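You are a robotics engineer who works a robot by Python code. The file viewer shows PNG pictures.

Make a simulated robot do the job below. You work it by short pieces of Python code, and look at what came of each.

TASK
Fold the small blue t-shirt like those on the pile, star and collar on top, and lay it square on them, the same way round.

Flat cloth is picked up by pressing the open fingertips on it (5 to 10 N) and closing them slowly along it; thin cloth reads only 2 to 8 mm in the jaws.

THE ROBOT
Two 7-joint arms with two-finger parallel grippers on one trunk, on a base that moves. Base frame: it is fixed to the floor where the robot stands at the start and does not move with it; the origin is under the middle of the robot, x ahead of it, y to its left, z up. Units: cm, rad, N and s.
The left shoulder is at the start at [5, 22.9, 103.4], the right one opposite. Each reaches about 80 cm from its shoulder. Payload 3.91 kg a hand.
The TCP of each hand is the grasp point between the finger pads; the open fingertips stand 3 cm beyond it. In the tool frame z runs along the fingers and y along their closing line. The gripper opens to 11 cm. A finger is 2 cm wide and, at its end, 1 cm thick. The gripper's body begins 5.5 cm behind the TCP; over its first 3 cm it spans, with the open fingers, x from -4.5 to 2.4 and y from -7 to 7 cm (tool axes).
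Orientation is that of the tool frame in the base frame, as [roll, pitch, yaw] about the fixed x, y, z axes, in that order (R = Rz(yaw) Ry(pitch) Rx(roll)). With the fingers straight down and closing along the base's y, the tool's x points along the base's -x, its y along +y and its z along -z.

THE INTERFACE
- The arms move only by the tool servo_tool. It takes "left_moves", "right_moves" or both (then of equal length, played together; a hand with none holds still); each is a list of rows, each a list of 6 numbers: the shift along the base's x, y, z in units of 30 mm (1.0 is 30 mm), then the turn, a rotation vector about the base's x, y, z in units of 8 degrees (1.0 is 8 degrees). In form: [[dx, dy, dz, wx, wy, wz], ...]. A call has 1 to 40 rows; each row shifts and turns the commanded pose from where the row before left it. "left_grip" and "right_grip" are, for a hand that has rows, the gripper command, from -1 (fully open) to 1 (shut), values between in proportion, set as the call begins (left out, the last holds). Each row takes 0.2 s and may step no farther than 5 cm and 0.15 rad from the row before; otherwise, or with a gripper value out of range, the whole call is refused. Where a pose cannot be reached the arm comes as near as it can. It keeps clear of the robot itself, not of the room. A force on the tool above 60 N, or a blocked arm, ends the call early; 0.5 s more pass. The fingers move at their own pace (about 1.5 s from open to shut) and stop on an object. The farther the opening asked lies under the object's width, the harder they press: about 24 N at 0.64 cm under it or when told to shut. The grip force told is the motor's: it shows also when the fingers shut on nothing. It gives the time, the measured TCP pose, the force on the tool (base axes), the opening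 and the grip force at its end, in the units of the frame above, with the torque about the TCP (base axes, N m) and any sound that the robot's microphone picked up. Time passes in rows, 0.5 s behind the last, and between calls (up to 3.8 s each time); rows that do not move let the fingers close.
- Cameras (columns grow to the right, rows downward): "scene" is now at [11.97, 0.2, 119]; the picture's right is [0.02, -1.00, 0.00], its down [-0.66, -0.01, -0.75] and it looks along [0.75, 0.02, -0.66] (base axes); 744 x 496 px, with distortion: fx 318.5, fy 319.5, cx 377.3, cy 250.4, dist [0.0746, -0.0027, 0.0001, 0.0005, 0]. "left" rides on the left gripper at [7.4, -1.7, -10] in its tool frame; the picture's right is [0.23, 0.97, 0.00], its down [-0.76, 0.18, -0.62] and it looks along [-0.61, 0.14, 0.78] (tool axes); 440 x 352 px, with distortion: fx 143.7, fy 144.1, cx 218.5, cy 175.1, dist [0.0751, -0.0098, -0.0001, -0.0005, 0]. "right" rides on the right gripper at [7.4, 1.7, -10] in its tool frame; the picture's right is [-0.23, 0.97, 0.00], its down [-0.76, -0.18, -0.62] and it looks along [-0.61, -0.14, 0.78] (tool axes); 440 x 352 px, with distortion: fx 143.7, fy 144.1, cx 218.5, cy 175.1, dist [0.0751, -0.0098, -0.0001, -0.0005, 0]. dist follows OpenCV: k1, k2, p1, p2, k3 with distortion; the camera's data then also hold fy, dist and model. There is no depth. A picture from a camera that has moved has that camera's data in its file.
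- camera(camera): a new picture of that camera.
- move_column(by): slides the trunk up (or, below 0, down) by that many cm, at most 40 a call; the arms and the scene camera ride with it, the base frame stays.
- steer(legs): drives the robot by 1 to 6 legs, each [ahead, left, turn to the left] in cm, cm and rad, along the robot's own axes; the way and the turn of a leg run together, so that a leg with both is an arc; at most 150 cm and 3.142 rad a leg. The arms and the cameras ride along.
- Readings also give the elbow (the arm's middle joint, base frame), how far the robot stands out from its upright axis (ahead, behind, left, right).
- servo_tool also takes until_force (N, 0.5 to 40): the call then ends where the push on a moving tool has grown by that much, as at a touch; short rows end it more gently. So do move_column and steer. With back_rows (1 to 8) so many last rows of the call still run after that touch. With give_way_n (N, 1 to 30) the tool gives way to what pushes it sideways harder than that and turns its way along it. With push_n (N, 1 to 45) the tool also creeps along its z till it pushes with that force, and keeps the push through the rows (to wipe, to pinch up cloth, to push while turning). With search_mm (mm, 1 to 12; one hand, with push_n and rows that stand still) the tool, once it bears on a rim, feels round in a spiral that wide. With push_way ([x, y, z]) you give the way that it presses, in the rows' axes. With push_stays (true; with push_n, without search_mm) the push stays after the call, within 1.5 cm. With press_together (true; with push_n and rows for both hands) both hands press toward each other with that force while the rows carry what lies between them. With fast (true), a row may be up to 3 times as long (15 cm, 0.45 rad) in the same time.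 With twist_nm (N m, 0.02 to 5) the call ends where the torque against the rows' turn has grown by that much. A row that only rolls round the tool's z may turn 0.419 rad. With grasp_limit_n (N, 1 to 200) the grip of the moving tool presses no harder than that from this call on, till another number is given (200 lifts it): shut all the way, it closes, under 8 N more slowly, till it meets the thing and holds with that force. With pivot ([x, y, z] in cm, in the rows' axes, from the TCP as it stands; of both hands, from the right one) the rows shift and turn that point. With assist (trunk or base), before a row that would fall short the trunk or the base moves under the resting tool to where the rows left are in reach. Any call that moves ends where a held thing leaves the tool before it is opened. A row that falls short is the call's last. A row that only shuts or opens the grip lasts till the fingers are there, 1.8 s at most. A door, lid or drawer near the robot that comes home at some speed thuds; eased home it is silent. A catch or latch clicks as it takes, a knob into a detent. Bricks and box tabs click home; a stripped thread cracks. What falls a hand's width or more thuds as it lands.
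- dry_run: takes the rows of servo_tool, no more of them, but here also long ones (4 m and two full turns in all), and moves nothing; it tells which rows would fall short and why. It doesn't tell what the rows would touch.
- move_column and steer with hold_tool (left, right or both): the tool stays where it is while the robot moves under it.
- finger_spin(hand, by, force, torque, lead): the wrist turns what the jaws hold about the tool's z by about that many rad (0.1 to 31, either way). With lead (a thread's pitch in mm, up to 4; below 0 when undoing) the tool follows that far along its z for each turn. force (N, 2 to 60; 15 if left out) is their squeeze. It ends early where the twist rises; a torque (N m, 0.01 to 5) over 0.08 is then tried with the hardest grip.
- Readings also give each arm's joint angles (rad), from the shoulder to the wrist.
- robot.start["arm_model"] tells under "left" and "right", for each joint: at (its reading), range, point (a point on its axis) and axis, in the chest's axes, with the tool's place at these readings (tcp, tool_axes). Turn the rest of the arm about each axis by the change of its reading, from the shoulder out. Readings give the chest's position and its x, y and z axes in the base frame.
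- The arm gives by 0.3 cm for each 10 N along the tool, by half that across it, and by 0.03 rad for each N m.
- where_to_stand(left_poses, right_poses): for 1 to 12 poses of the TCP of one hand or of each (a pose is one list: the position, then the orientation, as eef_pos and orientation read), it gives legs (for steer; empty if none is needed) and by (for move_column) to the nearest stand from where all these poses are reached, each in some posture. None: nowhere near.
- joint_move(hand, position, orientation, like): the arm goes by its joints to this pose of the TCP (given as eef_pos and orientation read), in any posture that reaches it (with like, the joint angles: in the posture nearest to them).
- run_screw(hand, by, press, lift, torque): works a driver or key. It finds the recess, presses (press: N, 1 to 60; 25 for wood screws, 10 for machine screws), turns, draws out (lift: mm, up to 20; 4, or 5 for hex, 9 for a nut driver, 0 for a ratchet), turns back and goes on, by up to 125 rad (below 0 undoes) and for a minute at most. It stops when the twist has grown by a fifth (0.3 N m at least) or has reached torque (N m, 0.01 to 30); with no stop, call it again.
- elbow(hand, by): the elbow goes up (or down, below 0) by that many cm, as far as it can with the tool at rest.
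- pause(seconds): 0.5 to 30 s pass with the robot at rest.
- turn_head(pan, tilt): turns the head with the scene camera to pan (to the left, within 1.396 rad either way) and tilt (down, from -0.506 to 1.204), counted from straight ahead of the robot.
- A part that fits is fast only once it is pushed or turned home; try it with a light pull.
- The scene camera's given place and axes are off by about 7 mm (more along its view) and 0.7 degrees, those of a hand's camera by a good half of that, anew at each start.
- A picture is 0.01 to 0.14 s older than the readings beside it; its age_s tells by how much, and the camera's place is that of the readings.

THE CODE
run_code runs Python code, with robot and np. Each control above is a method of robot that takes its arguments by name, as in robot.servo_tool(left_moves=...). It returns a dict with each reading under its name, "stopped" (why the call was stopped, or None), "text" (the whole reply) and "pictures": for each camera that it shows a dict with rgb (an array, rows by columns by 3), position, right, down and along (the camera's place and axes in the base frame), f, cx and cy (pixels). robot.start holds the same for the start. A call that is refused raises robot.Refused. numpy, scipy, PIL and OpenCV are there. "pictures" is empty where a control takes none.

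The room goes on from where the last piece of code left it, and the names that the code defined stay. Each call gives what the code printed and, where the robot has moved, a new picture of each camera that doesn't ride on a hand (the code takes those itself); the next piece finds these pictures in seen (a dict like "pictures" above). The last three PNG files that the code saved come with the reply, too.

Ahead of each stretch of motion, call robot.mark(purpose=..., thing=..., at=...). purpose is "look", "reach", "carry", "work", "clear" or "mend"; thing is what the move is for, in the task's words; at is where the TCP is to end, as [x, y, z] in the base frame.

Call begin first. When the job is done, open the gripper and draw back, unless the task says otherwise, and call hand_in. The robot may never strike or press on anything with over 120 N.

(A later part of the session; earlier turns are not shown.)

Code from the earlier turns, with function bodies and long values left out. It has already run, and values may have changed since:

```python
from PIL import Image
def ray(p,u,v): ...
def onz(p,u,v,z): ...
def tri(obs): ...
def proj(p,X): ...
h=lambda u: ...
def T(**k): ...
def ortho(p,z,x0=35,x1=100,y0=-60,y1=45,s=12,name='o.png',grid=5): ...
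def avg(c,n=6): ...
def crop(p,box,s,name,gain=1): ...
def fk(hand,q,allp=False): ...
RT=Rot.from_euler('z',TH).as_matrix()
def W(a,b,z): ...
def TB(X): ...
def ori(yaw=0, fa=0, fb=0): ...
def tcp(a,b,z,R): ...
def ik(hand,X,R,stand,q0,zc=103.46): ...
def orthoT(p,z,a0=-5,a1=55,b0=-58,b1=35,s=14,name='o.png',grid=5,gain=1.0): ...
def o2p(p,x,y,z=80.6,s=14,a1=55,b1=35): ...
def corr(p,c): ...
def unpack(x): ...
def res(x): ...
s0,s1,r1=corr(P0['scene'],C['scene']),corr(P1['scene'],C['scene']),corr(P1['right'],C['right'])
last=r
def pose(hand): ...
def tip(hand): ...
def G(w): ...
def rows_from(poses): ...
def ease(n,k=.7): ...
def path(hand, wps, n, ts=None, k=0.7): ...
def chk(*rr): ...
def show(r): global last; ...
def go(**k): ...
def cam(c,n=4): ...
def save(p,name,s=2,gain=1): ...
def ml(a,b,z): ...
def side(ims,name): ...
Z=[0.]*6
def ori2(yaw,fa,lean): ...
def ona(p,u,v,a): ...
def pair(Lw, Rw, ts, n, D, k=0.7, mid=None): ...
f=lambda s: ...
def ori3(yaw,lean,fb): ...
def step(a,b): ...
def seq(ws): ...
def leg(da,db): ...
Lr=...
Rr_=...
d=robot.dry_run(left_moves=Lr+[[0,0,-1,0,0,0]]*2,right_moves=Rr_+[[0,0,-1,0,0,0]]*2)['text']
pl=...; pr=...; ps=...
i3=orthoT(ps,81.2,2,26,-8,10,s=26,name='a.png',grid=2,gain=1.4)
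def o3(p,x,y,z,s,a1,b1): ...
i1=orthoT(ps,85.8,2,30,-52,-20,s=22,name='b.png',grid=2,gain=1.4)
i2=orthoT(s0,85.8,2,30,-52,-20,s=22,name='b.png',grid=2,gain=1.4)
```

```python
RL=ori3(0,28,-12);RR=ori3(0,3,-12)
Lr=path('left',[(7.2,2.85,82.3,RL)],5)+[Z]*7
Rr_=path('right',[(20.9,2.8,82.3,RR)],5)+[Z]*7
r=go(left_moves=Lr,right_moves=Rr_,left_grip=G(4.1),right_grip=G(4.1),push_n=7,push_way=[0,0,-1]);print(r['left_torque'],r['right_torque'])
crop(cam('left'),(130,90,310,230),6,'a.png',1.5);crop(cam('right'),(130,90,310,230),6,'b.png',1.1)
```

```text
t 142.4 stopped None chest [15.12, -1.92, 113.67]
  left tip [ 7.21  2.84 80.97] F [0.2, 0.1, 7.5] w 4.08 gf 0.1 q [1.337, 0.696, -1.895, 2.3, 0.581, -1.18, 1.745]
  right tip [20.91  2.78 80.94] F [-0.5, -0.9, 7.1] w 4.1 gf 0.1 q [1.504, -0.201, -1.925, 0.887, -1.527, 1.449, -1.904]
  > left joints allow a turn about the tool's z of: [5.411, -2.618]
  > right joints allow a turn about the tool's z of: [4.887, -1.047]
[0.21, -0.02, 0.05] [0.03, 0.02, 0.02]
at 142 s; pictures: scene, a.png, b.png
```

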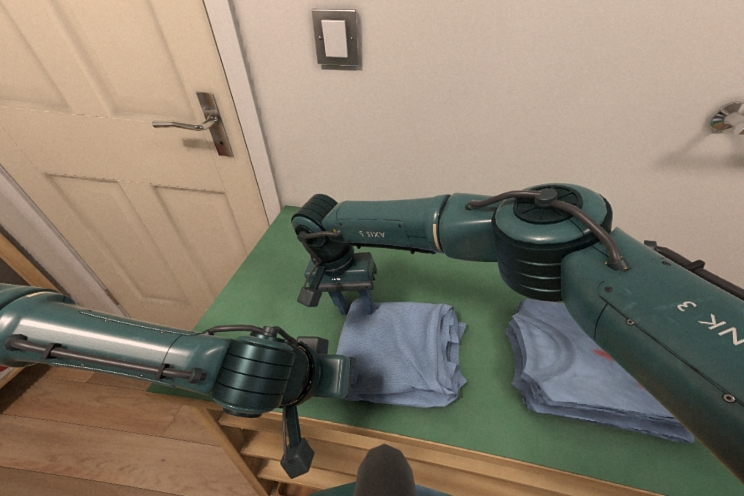

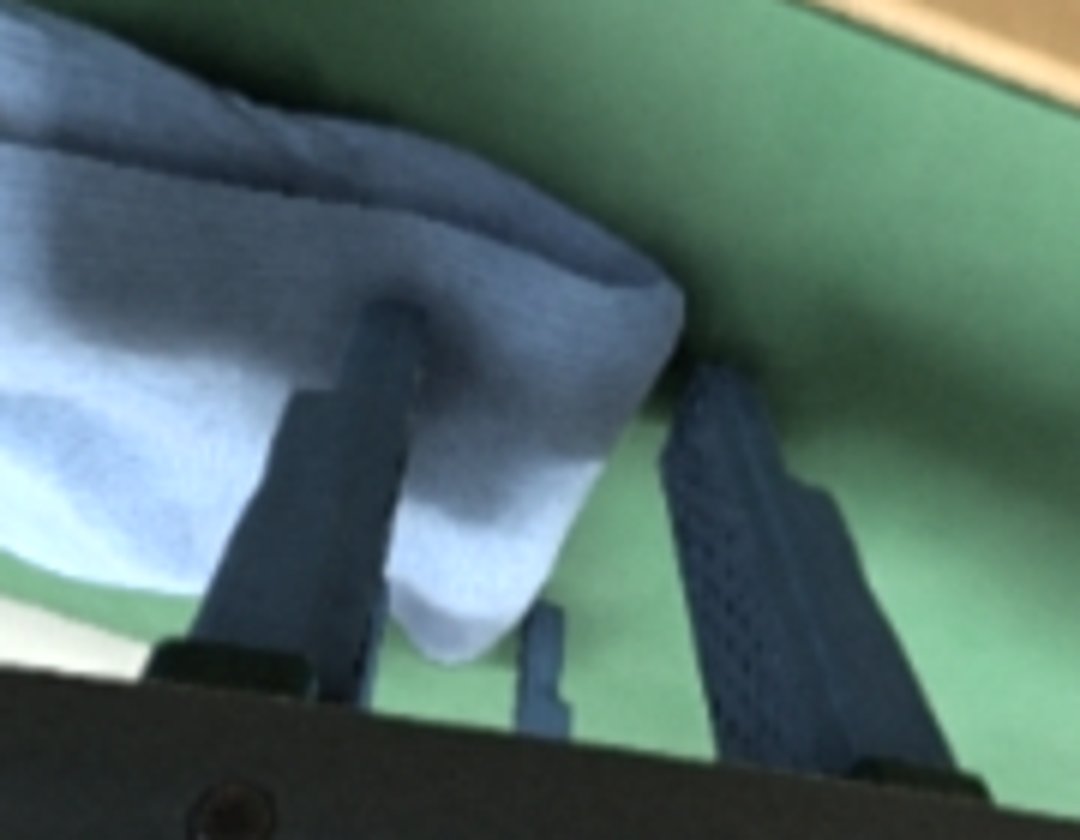

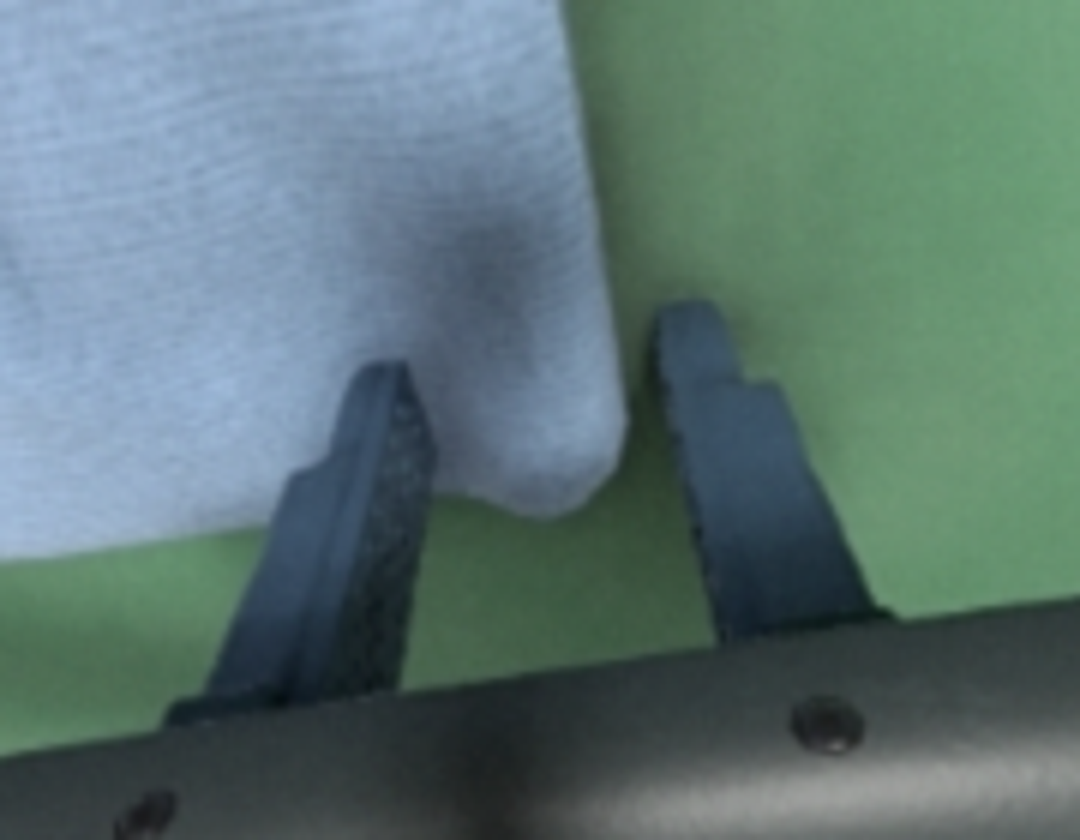

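```python
sh=[float(v) for v in RT@np.array([0,-.26,0])/3]+[0,0,0]
r=go(left_moves=[sh]*5+[Z]*4,right_moves=[sh]*5+[Z]*4,left_grip=1,right_grip=1,push_n=7,push_way=[0,0,-1],grasp_limit_n=24)
crop(cam('left'),(130,90,310,230),6,'a.png',1.5);crop(cam('right'),(130,90,310,230),6,'b.png',1.1)
ps=cam('scene');orthoT(ps,81.5,-3,35,-55,15,s=18,name='c.png',gain=1.3)
```

```text
t 144.4 stopped None chest [15.14, -1.87, 113.66]
  left tip [ 7.21  1.62 81.03] F [1.3, 4.2, 7.4] w 0.74 gf 24.1 q [1.328, 0.649, -1.88, 2.288, 0.588, -1.213, 1.766]
  right tip [21.05  1.6  81.2 ] F [2.7, 1.9, 8.1] w 0.74 gf 23.9 q [1.522, -0.152, -1.925, 0.96, -1.532, 1.443, -1.883]
  > left joints allow a turn about the tool's z of: [5.585, -2.443]
  > right joints allow a turn about the tool's z of: [4.887, -1.047]
at 146 s; pictures: scene, a.png, b.png, c.png
```

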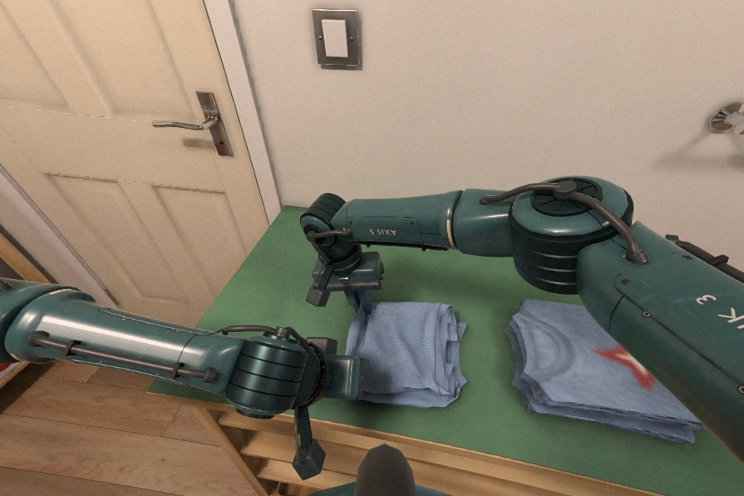

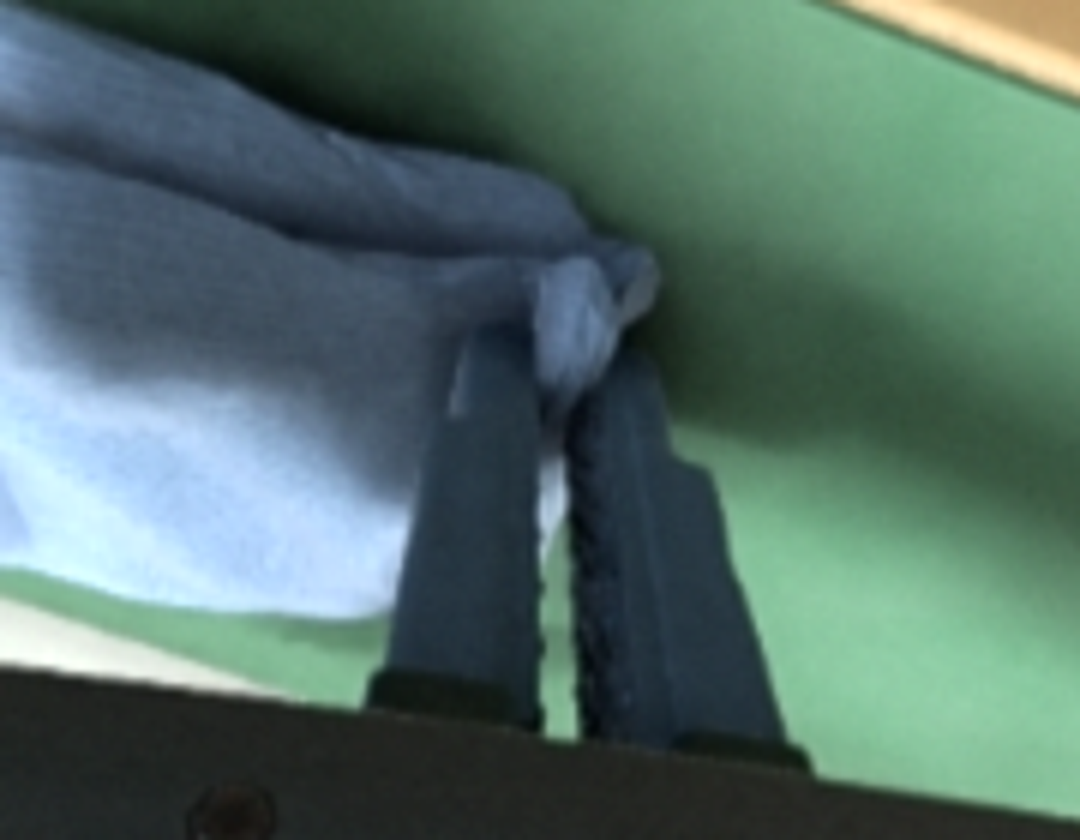

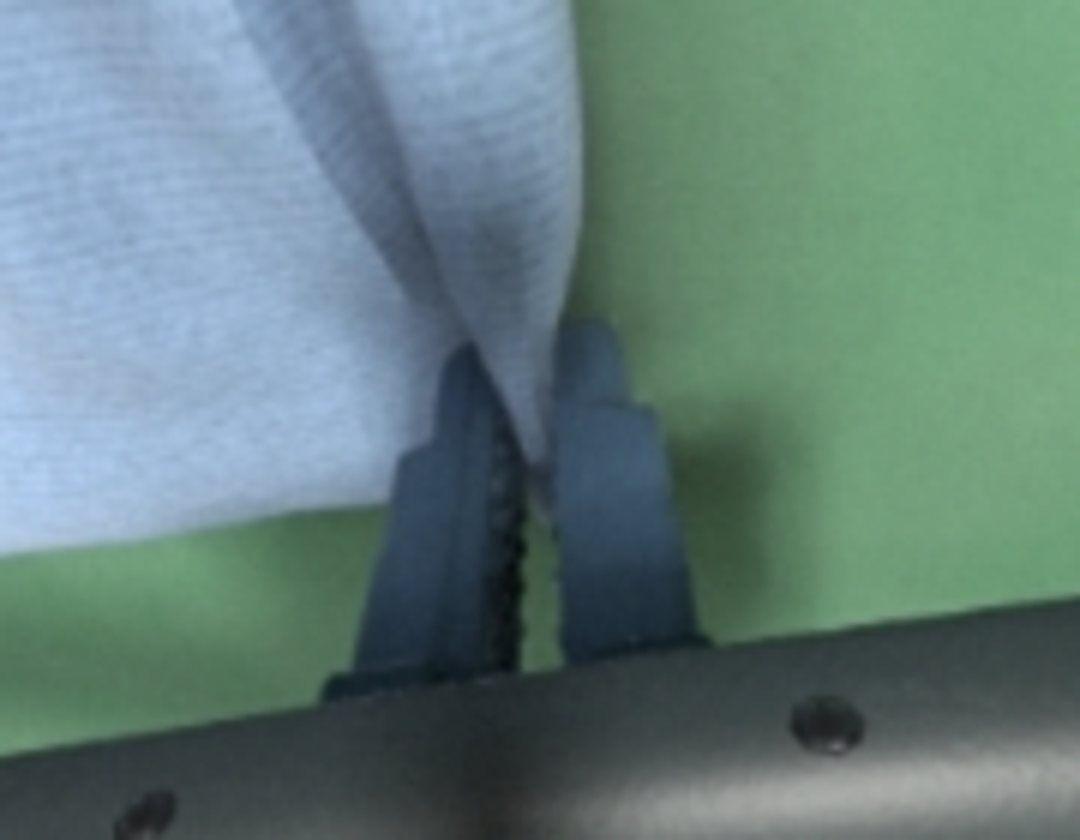

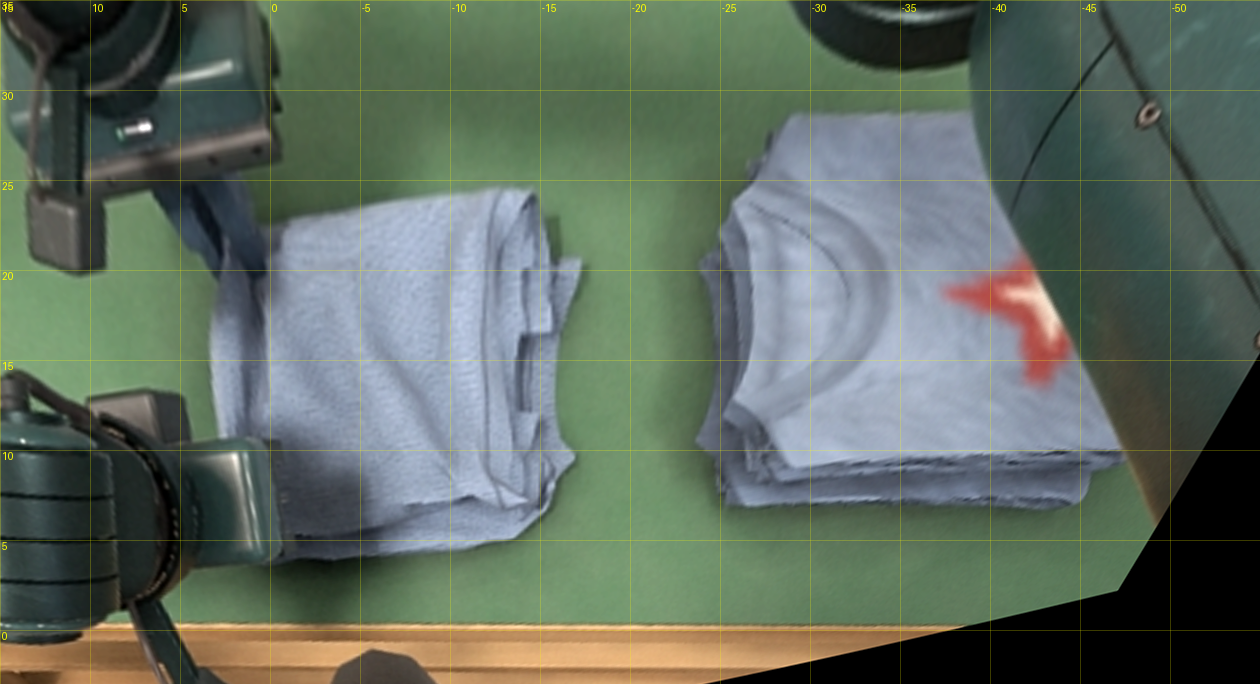

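```python
robot.mark(purpose='carry',thing='folded t-shirt, onto the pile',at=ml(9.3,-43.2,91))
show(robot.move_column(by=13))
save(cam('left'),'a.png',2.5,1.2);save(cam('right'),'b.png',2.5,1.1)
for bb,fb in [(-21,10),(-21,0),(-12,10),(-4,15)]:
    Lr=path('left',[(8.2,bb*.4,103,ori3(0,28,-6+fb*.4)),(9.2,bb,107,ori3(0,28,fb))],18,ts=[.5,1])
    Rr_=path('right',[(22,bb*.4,103.2,ori3(0,3,-6+fb*.4)),(23.0,bb,107.2,ori3(0,3,fb))],18,ts=[.5,1])
    print(bb,fb,robot.dry_run(left_moves=Lr,right_moves=Rr_)['text'][:200])
```

```text
t 147.8 stopped None chest [15.24, -1.92, 126.3]
  left tip [ 7.2   1.49 93.72] F [0.4, -0.4, 0.2] w 0.72 gf 24.0 q [1.326, 0.649, -1.873, 2.29, 0.597, -1.213, 1.759]
  right tip [20.88  1.45 93.68] F [-0.2, 0.1, -0.1] w 0.72 gf 23.7 q [1.52, -0.148, -1.925, 0.967, -1.531, 1.447, -1.88]
-21 10 every row is in reach
-21 0 every row is in reach
-12 10 every row is in reach
-4 15 every row is in reach
at 148 s; pictures: scene, a.png, b.png
```

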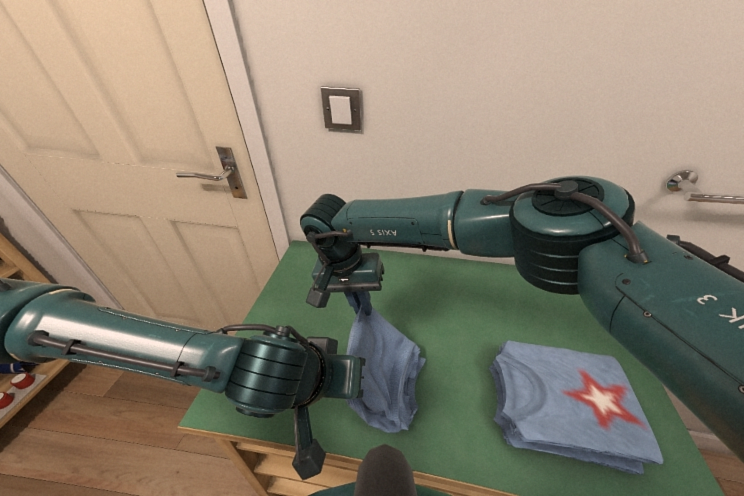

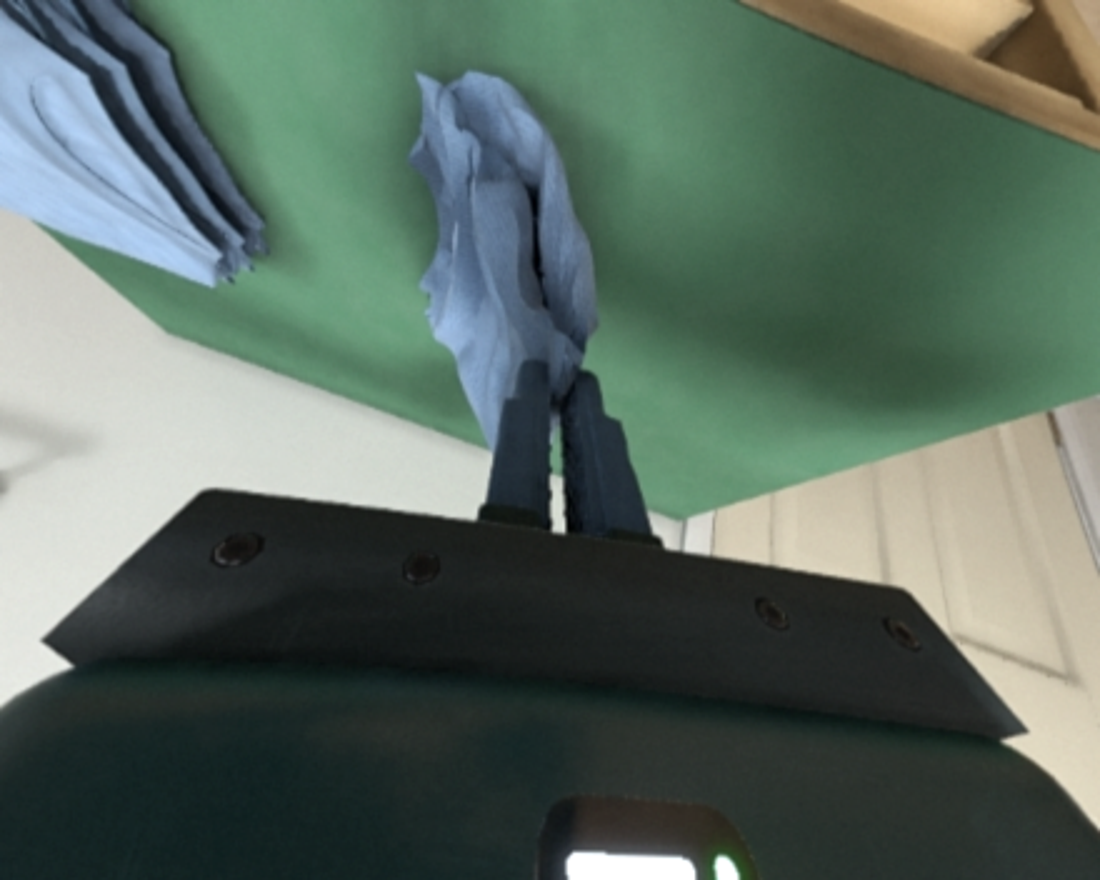

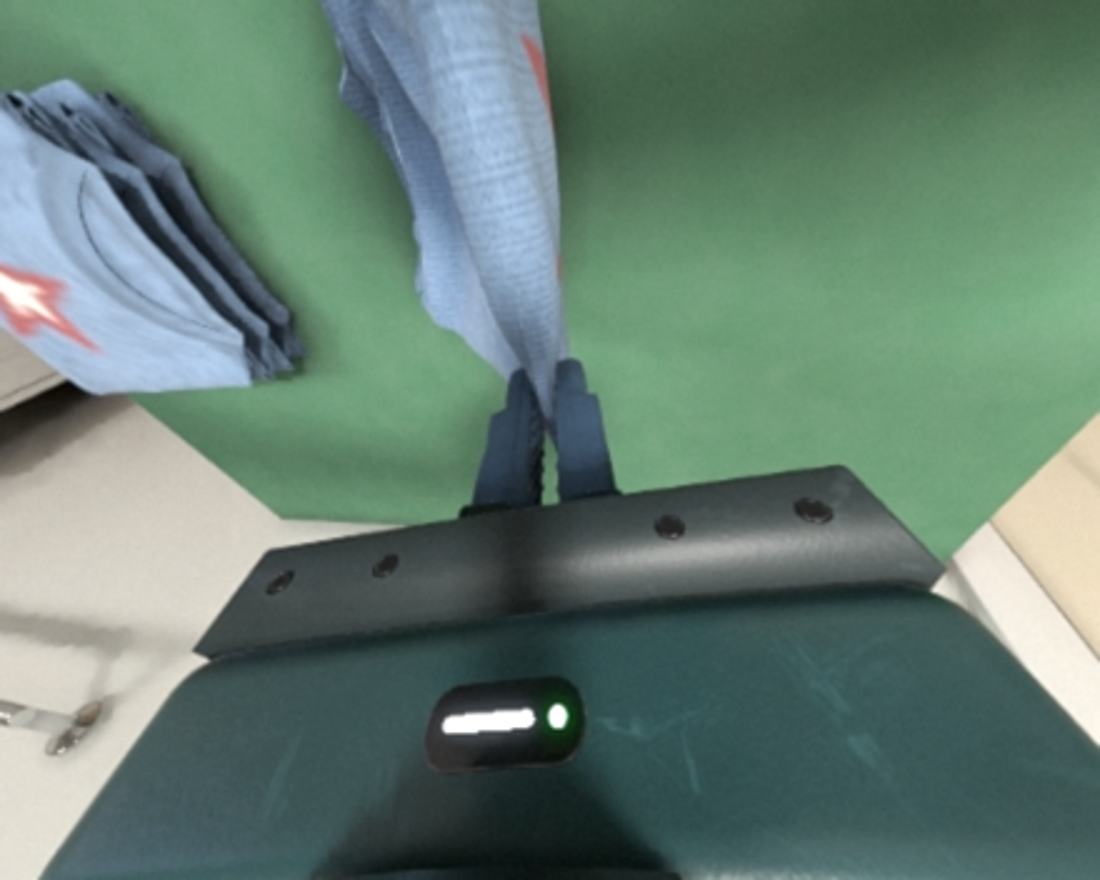

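```python
bb,fb=-20.5,12
Lr=path('left',[(8.2,-7,103,ori3(0,28,-2)),(9.1,bb,107,ori3(0,28,fb))],20,ts=[.5,1],k=.9)
Rr_=path('right',[(22,-7,103.2,ori3(0,3,-2)),(22.9,bb,107.2,ori3(0,3,fb))],20,ts=[.5,1],k=.9)
chk(Lr,Rr_)
d=robot.dry_run(left_moves=Lr,right_moves=Rr_)['text'];print(d)
if d.startswith('every'):
    go(left_moves=Lr,right_moves=Rr_)
    save(cam('left'),'a.png',2.5,1.2);save(cam('right'),'b.png',2.5,1.1)
    q_l=np.array(last['left_joint angles']);q_r=np.array(last['right_joint angles'])
    for sb in (-41,-44):
        st=(-28.7,sb,8.3)
        for b,z,f in [(-20.5,107,12),(-43.2,88.3,33),(-47,91,33)]:
            Ra=ori3(0,28,f);Rb=ori3(0,3,f)
            a=ik('left',tcp(9.3,b,z,Ra),Ra,st,q_l,126.3);c=ik('right',tcp(23,b,z,Rb),Rb,st,q_r,126.3)
            print(sb,b,'L',a[0],round(a[1],2),'R',c[0],round(c[1],2))
```

```text
rows 20 max step 2.02 max turn 0.037
rows 20 max step 2.03 max turn 0.037
every row is in reach
t 152.4 stopped None chest [15.19, -1.91, 126.4]
  left tip [  9.08 -20.49 107.11] F [0.5, -0.3, 0.1] w 0.7 gf 24.1 q [1.621, -0.368, -1.611, 1.552, 1.168, -1.789, 1.684]
  right tip [ 22.88 -20.45 107.31] F [-0.6, 0.1, -0.2] w 0.72 gf 23.9 q [1.735, 0.841, -1.716, 1.728, -1.401, 1.332, -2.122]
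  > left joints allow a turn about the tool's z of: [4.712, -1.396]
  > right joints allow a turn about the tool's z of: [5.411, -0.873]
-41 -20.5 L [ 1.66  0.74 -1.68  2.36  1.08 -1.64  1.42] 0.0 R [ 1.67 -0.15 -1.68  0.89 -1.38  1.32 -1.97] 0.0
-41 -43.2 L [ 1.23 -0.35 -2.02  1.38  0.88 -1.81  1.59] 0.0 R [ 1.24  0.7  -1.71  1.51 -1.44  0.71 -2.34] 0.0
-41 -47 L [ 1.07 -0.35 -1.8   1.35  0.63 -1.96  1.42] 1.39 R [ 1.28  0.82 -1.7   1.58 -1.38  0.76 -2.39] 0.0
-44 -20.5 L [ 1.66  0.86 -1.68  2.38  1.06 -1.6   1.34] 0.0 R [ 1.66 -0.29 -1.68  0.68 -1.37  1.34 -2.03] 0.01
-44 -43.2 L [ 1.35 -0.31 -2.12  1.5   0.99 -1.73  1.69] 0.0 R [ 1.24  0.62 -1.71  1.48 -1.47  0.71 -2.27] 0.0
-44 -47 L [ 1.25 -0.35 -1.95  1.41  0.87 -1.88  1.56] 0.0 R [ 1.29  0.75 -1.71  1.57 -1.42  0.75 -2.32] 0.0
at 154 s; pictures: scene, a.png, b.png
```

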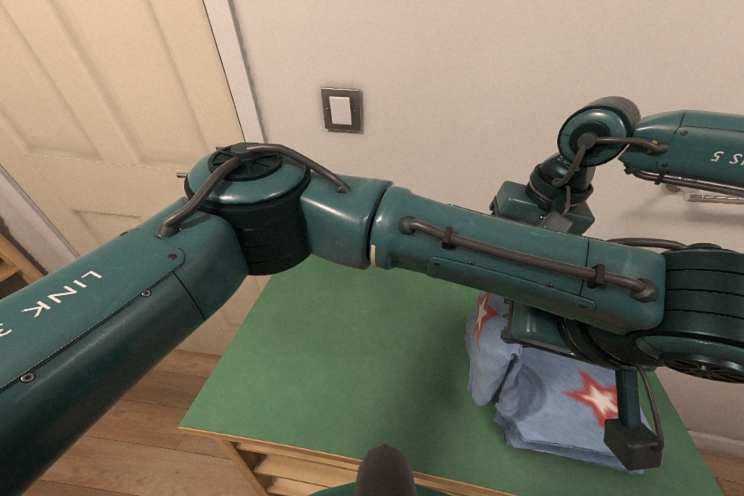

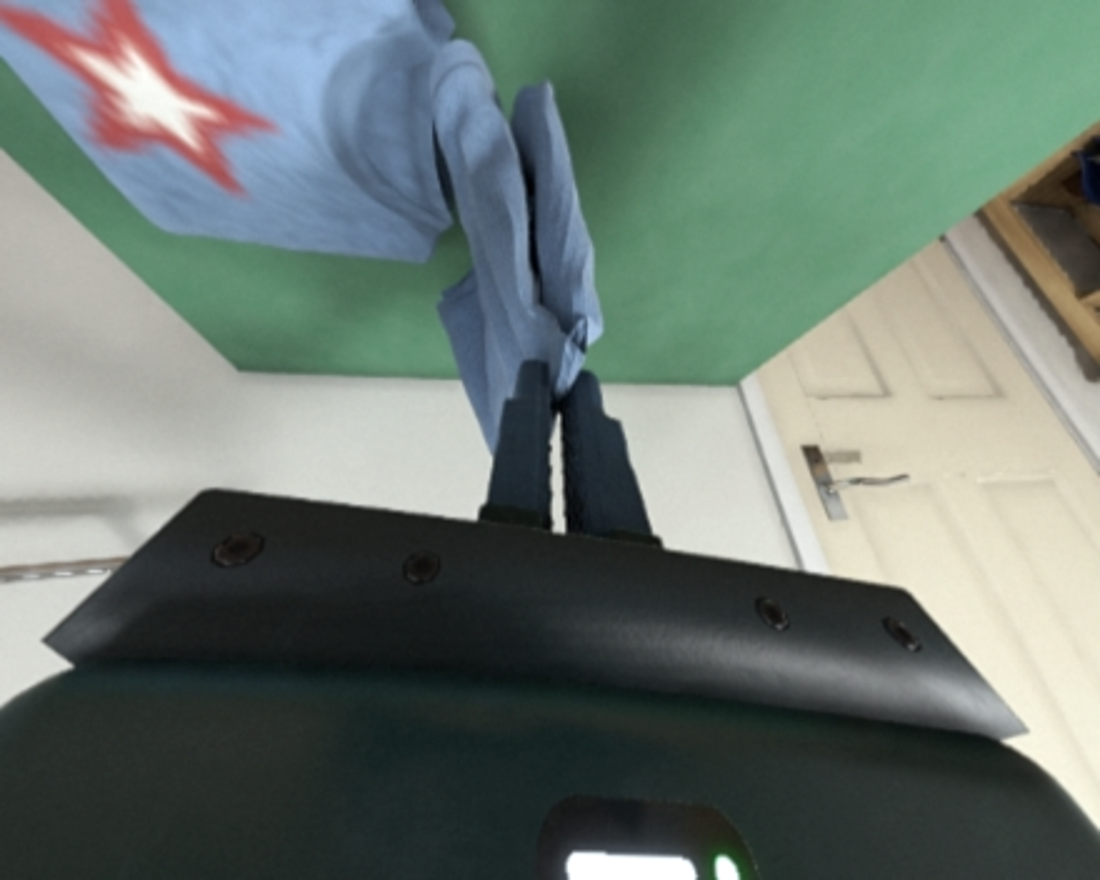

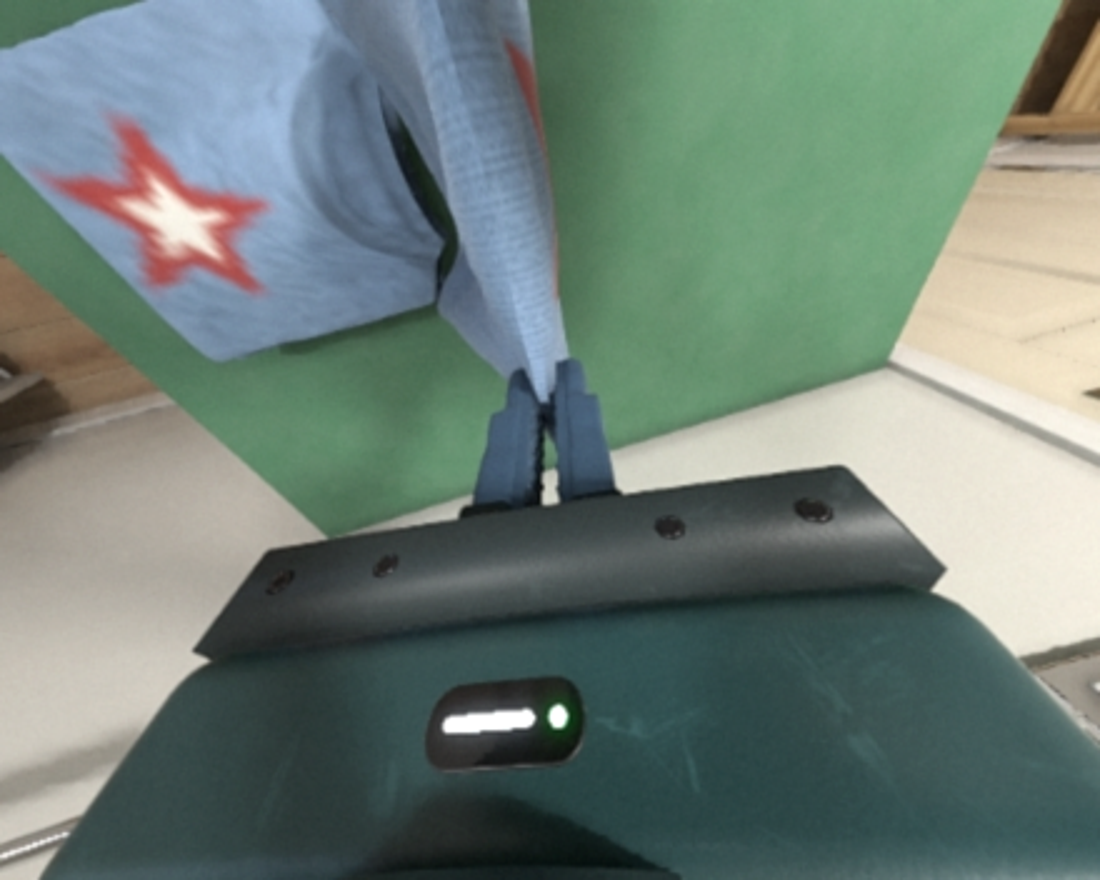

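```python
def jaw(): 
    ims=[Image.fromarray(cam(c)['rgb']).crop((180,120,260,200)).resize((480,480),Image.BICUBIC) for c in ('left','right')];return ims
j0=jaw()
show(robot.steer(legs=[leg(0,-33.5)],hold_tool='both'));print(TB(last['chest position']),last['robot x, y, heading'])
j1=jaw();side([j0[0],j1[0],j0[1],j1[1]],'a.png')
pl=cam('left');save(pl,'b.png',2.5,1.2);ps=cam('scene',8);save(ps,'c.png',2,1.3)
```

```text
t 161.1 stopped None chest [9.79, -35.82, 126.06]
  left tip [  9.11 -21.49 107.09] F [0.4, -0.4, -0.1] w 0.7 gf 24.1 q [1.696, 0.808, -1.7, 2.381, 1.086, -1.602, 1.382]
  right tip [ 22.87 -21.56 107.31] F [-0.8, -0.1, -0.2] w 0.72 gf 23.9 q [1.672, -0.227, -1.669, 0.777, -1.374, 1.346, -1.997]
[-28.86 -43.62 126.06] [9.44, -35.77, -0.011]
at 162 s; pictures: scene, a.png, b.png, c.png
```

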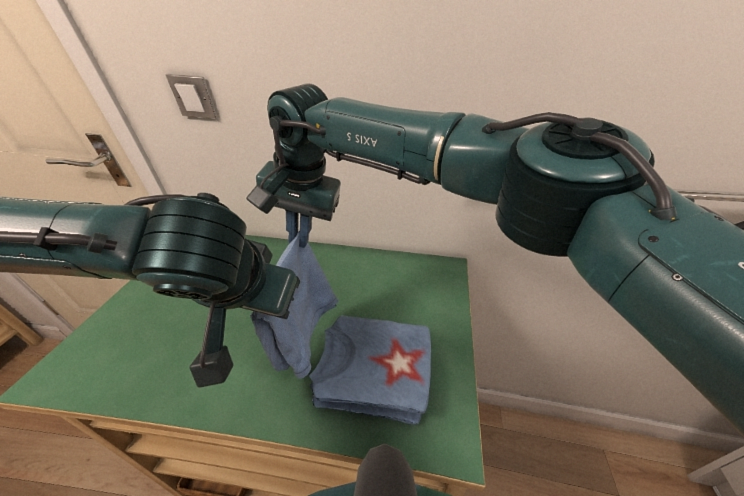

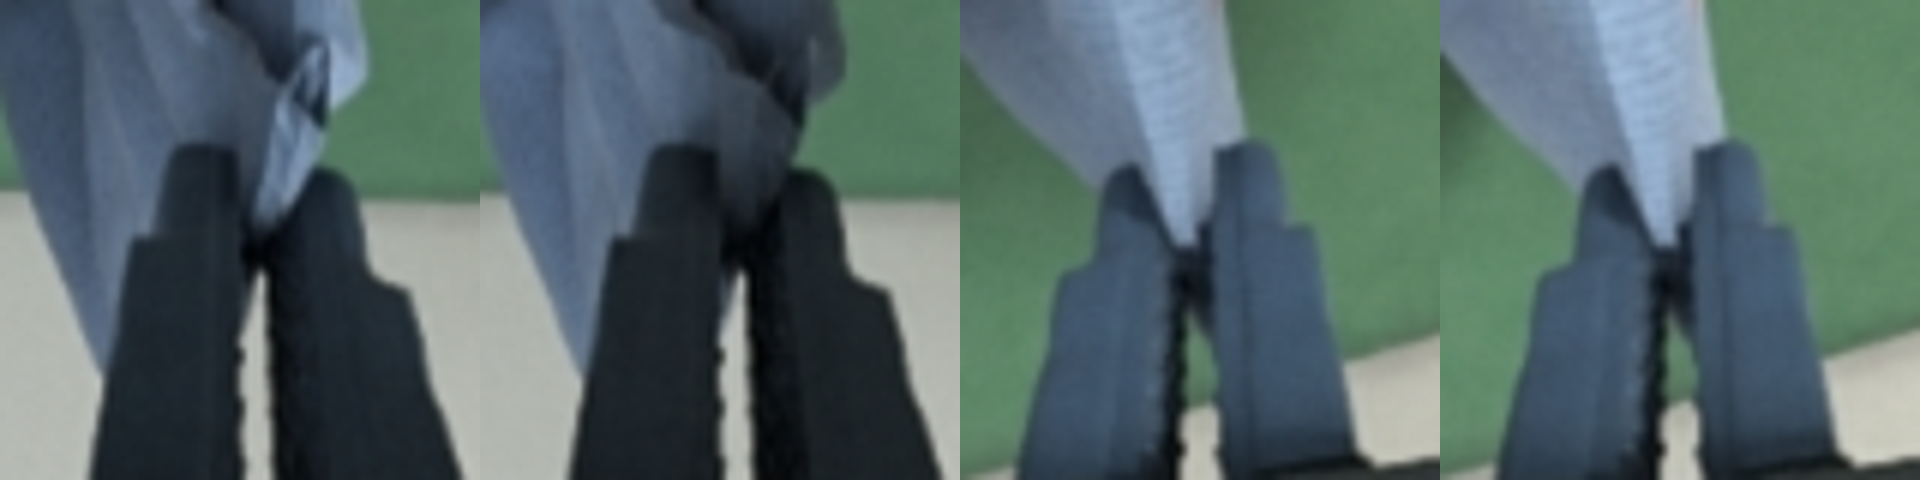

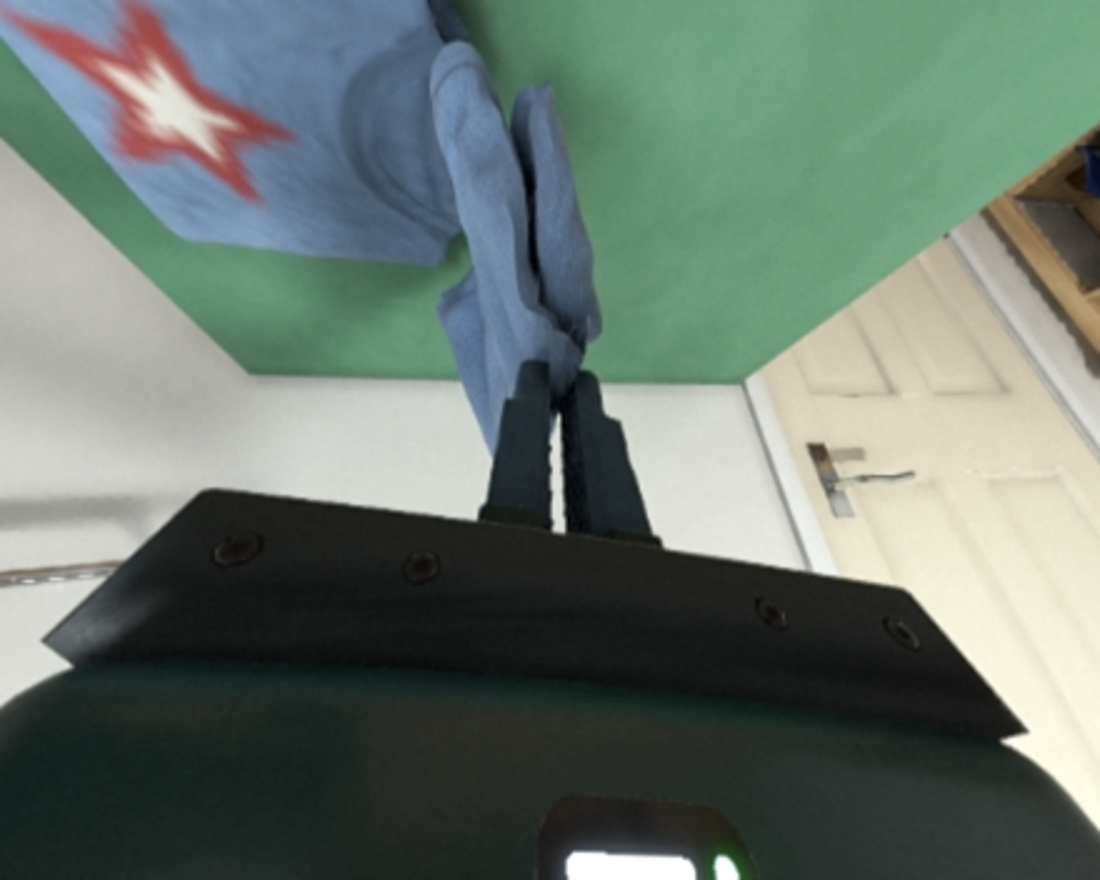

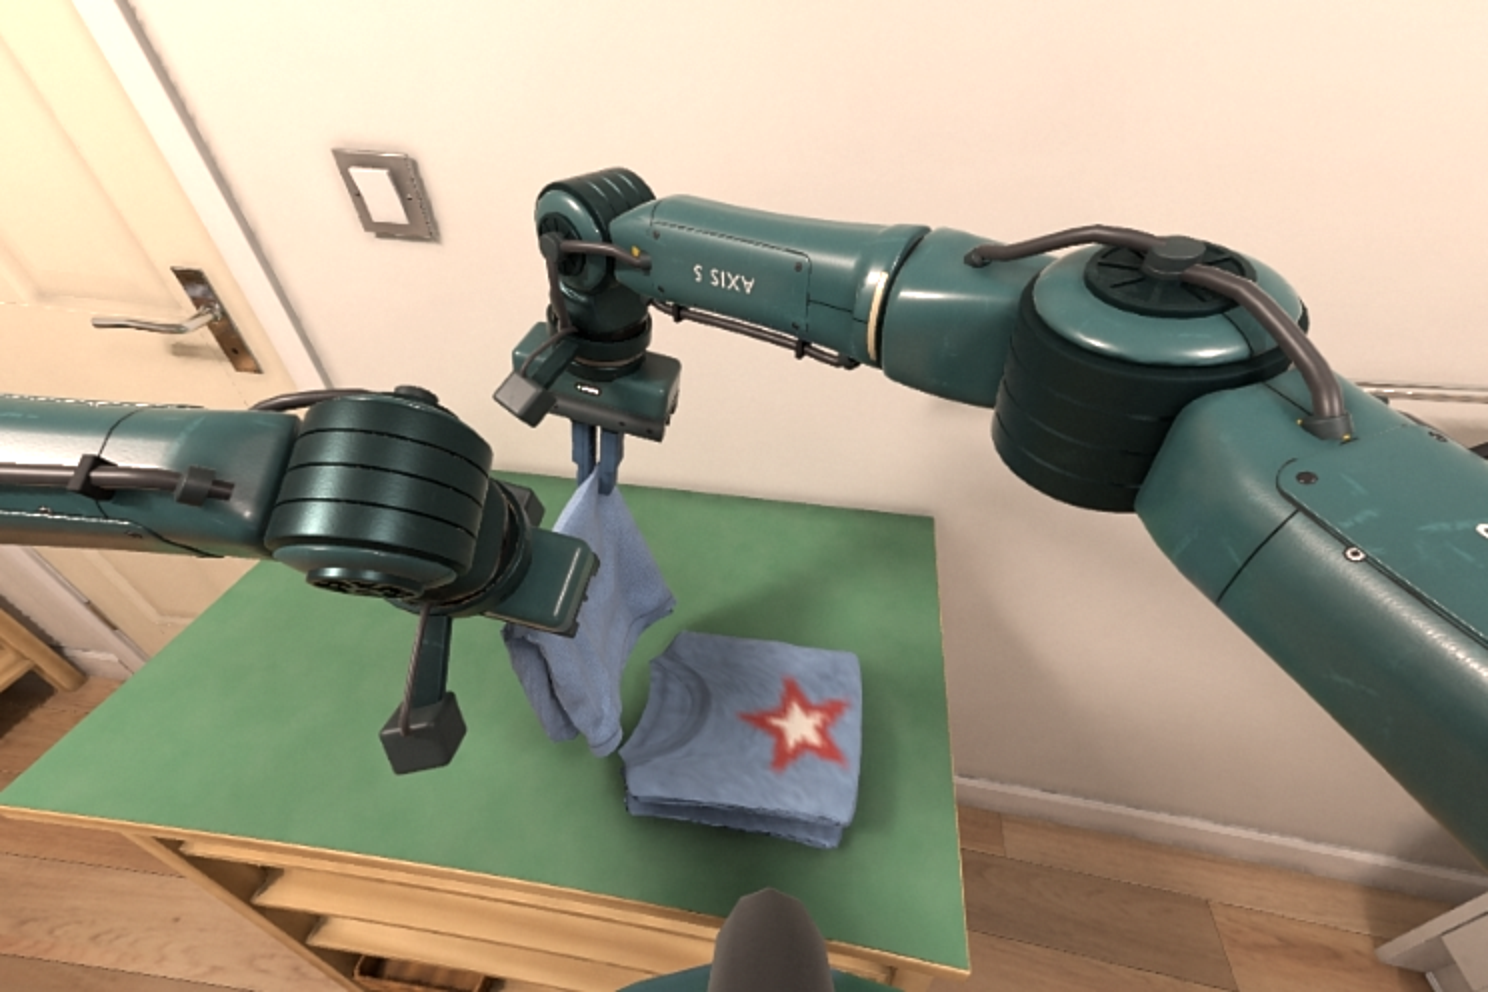

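```python
for nm,A,B in [('hem near',(455,45),(605,755)),('hem far',(439,300),(674,605)),('shoulder near',(535,88),(560,740))]:
    Xp,e=tri([(pl,A[0]/2.5-.5,A[1]/2.5-.5),(ps,h(B[0]),h(B[1]))]);print(nm,TB(Xp),e)
crop(ps,(235,220,455,440),5,'a.png',1.8)
orthoT(ps,86,2,30,-52,-18,s=26,name='b.png',grid=2,gain=1.6)
crop(pl,(120,0,280,180),6,'c.png',1.4)
```

```text
hem near [  7.68 -24.74  89.64] [np.float64(0.09), np.float64(0.09)]
hem far [ 23.56 -26.69  90.63] [np.float64(0.2), np.float64(0.2)]
shoulder near [  8.07 -20.78  90.51] [np.float64(0.0), np.float64(0.0)]
at 162 s; pictures: a.png, b.png, c.png
```

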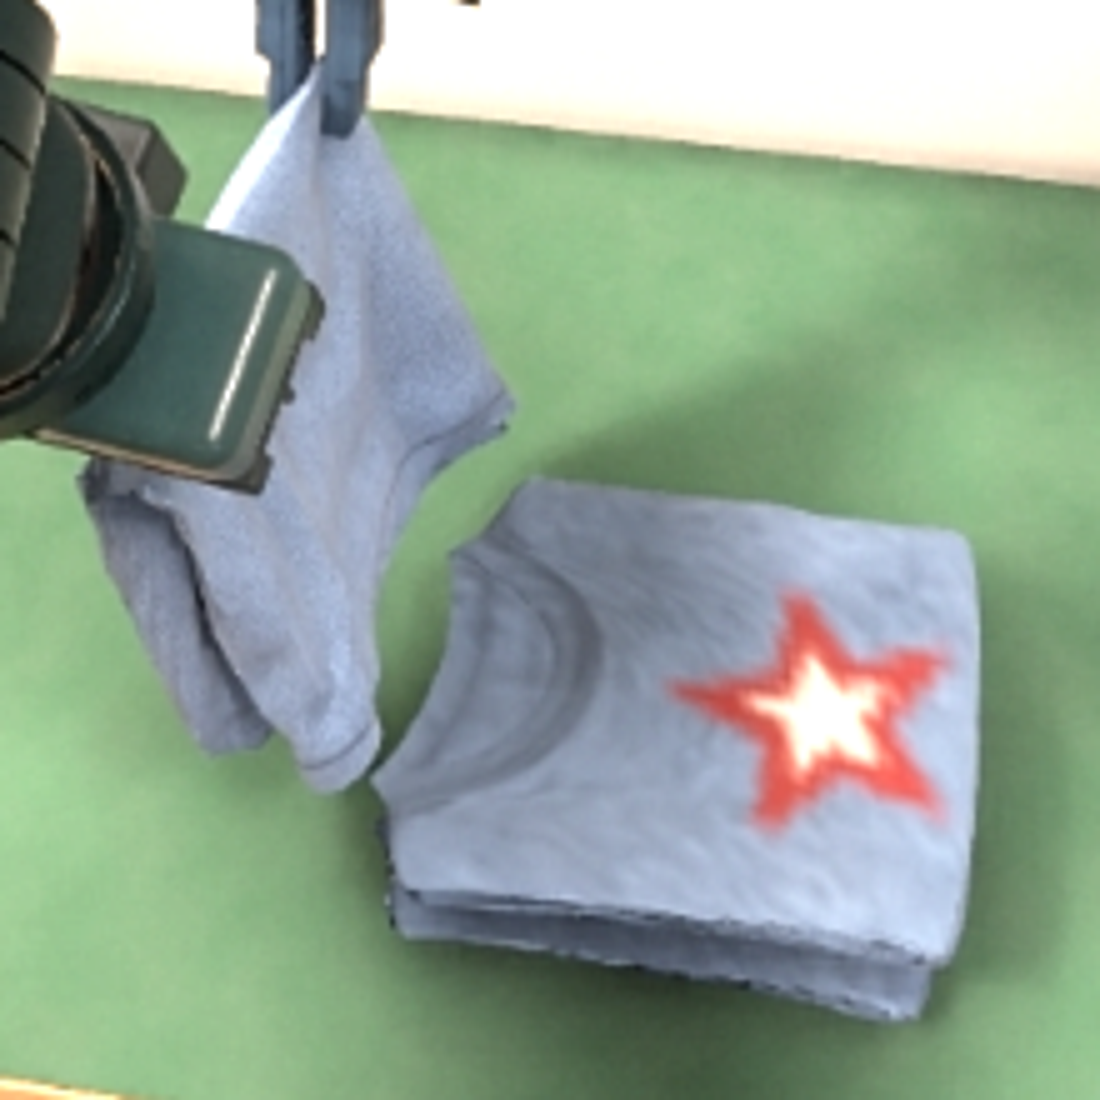

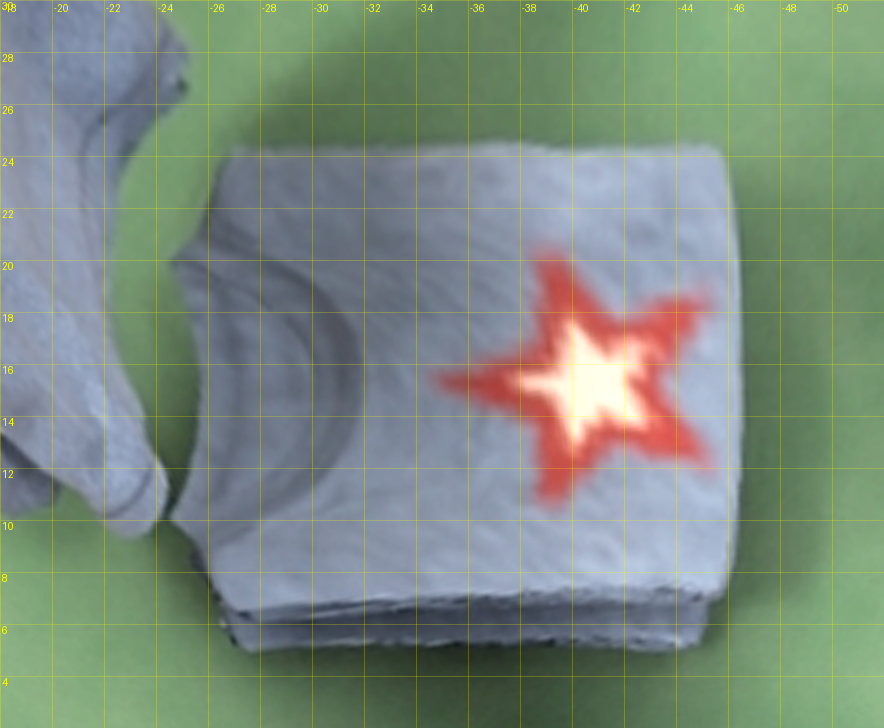

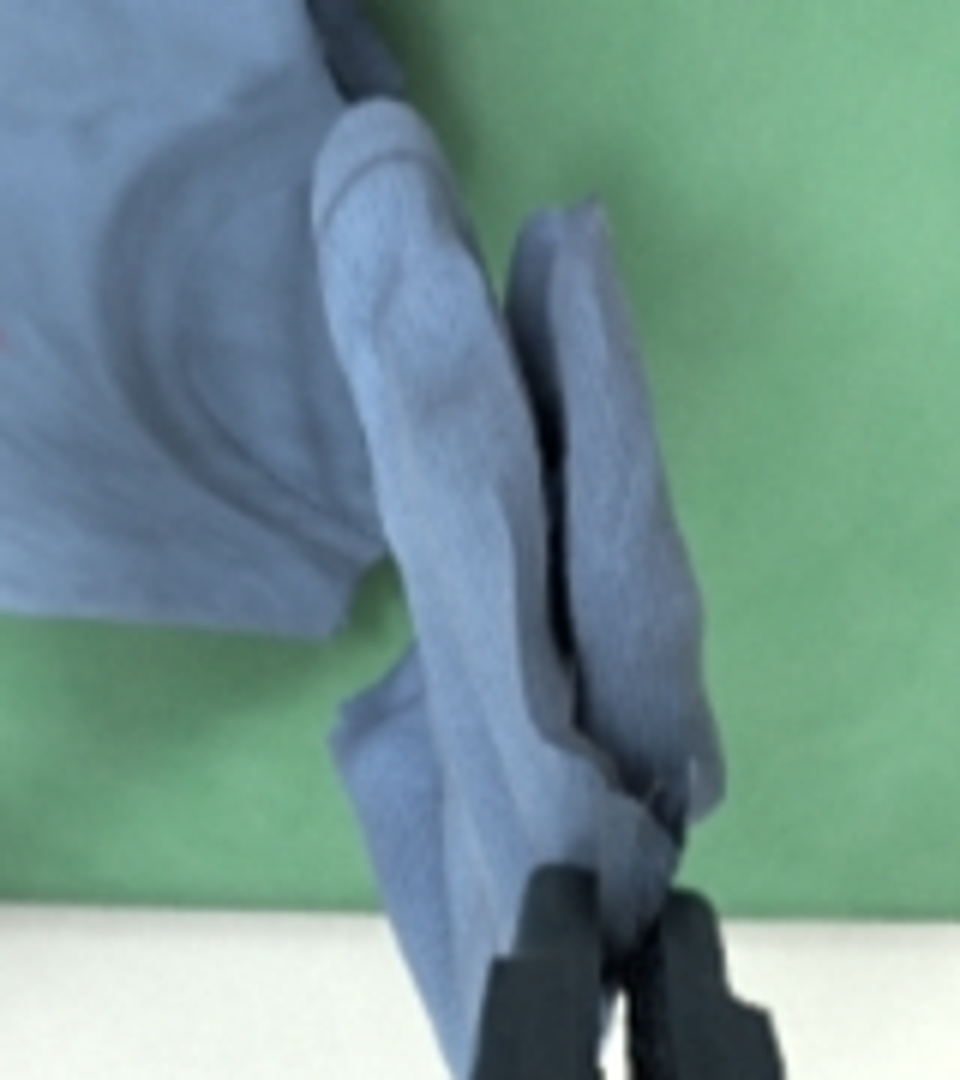

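```python
def lay(a,lean,dz): return [(a,-20.8,103.4+dz,ori3(0,lean,15)),(a,-29,99.3+dz,ori3(0,lean,23)),(a,-37,94.2+dz,ori3(0,lean,29)),(a,-42.6,89.2+dz,ori3(0,lean,33))]
ts=[.17,.48,.77,1]
Lr=path('left',lay(8.95,28,0),26,ts=ts,k=.5);Rr_=path('right',lay(22.75,3,.1),26,ts=ts,k=.5);chk(Lr,Rr_)
ex=[[float(v) for v in RT@np.array([0,-1,-.8])/3]+[0,0,0]]+[[float(v) for v in RT@np.array([0,-1.7,1.3])/3]+[0,0,0]]*2
d=robot.dry_run(left_moves=Lr+ex,right_moves=Rr_+ex)['text'];print(d)
if d.startswith('every'):
    go(left_moves=Lr,right_moves=Rr_)
    pl=cam('left');pr=cam('right');save(pl,'a.png',2.5,1.3);save(pr,'b.png',2.5,1.1);ps=cam('scene',8);orthoT(ps,88,0,32,-52,-16,s=26,name='c.png',grid=2,gain=1.6)
```

```text
rows 26 max step 1.84 max turn 0.022
rows 26 max step 1.85 max turn 0.022
every row is in reach
t 167.6 stopped None chest [9.8, -35.83, 126.01]
  left tip [  8.94 -42.58  89.2 ] F [0.5, -0.1, 0.1] w 0.7 gf 23.8 q [1.326, -0.264, -2.051, 1.545, 0.944, -1.791, 1.662]
  right tip [ 22.78 -42.59  89.28] F [-0.7, 0.0, 0.3] w 0.72 gf 23.8 q [1.265, 0.623, -1.705, 1.496, -1.478, 0.737, -2.244]
  > left joints allow a turn about the tool's z of: [4.712, -1.571]
  > right joints allow a turn about the tool's z of: [5.934, -0.698]
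at 168 s; pictures: scene, a.png, b.png, c.png
```

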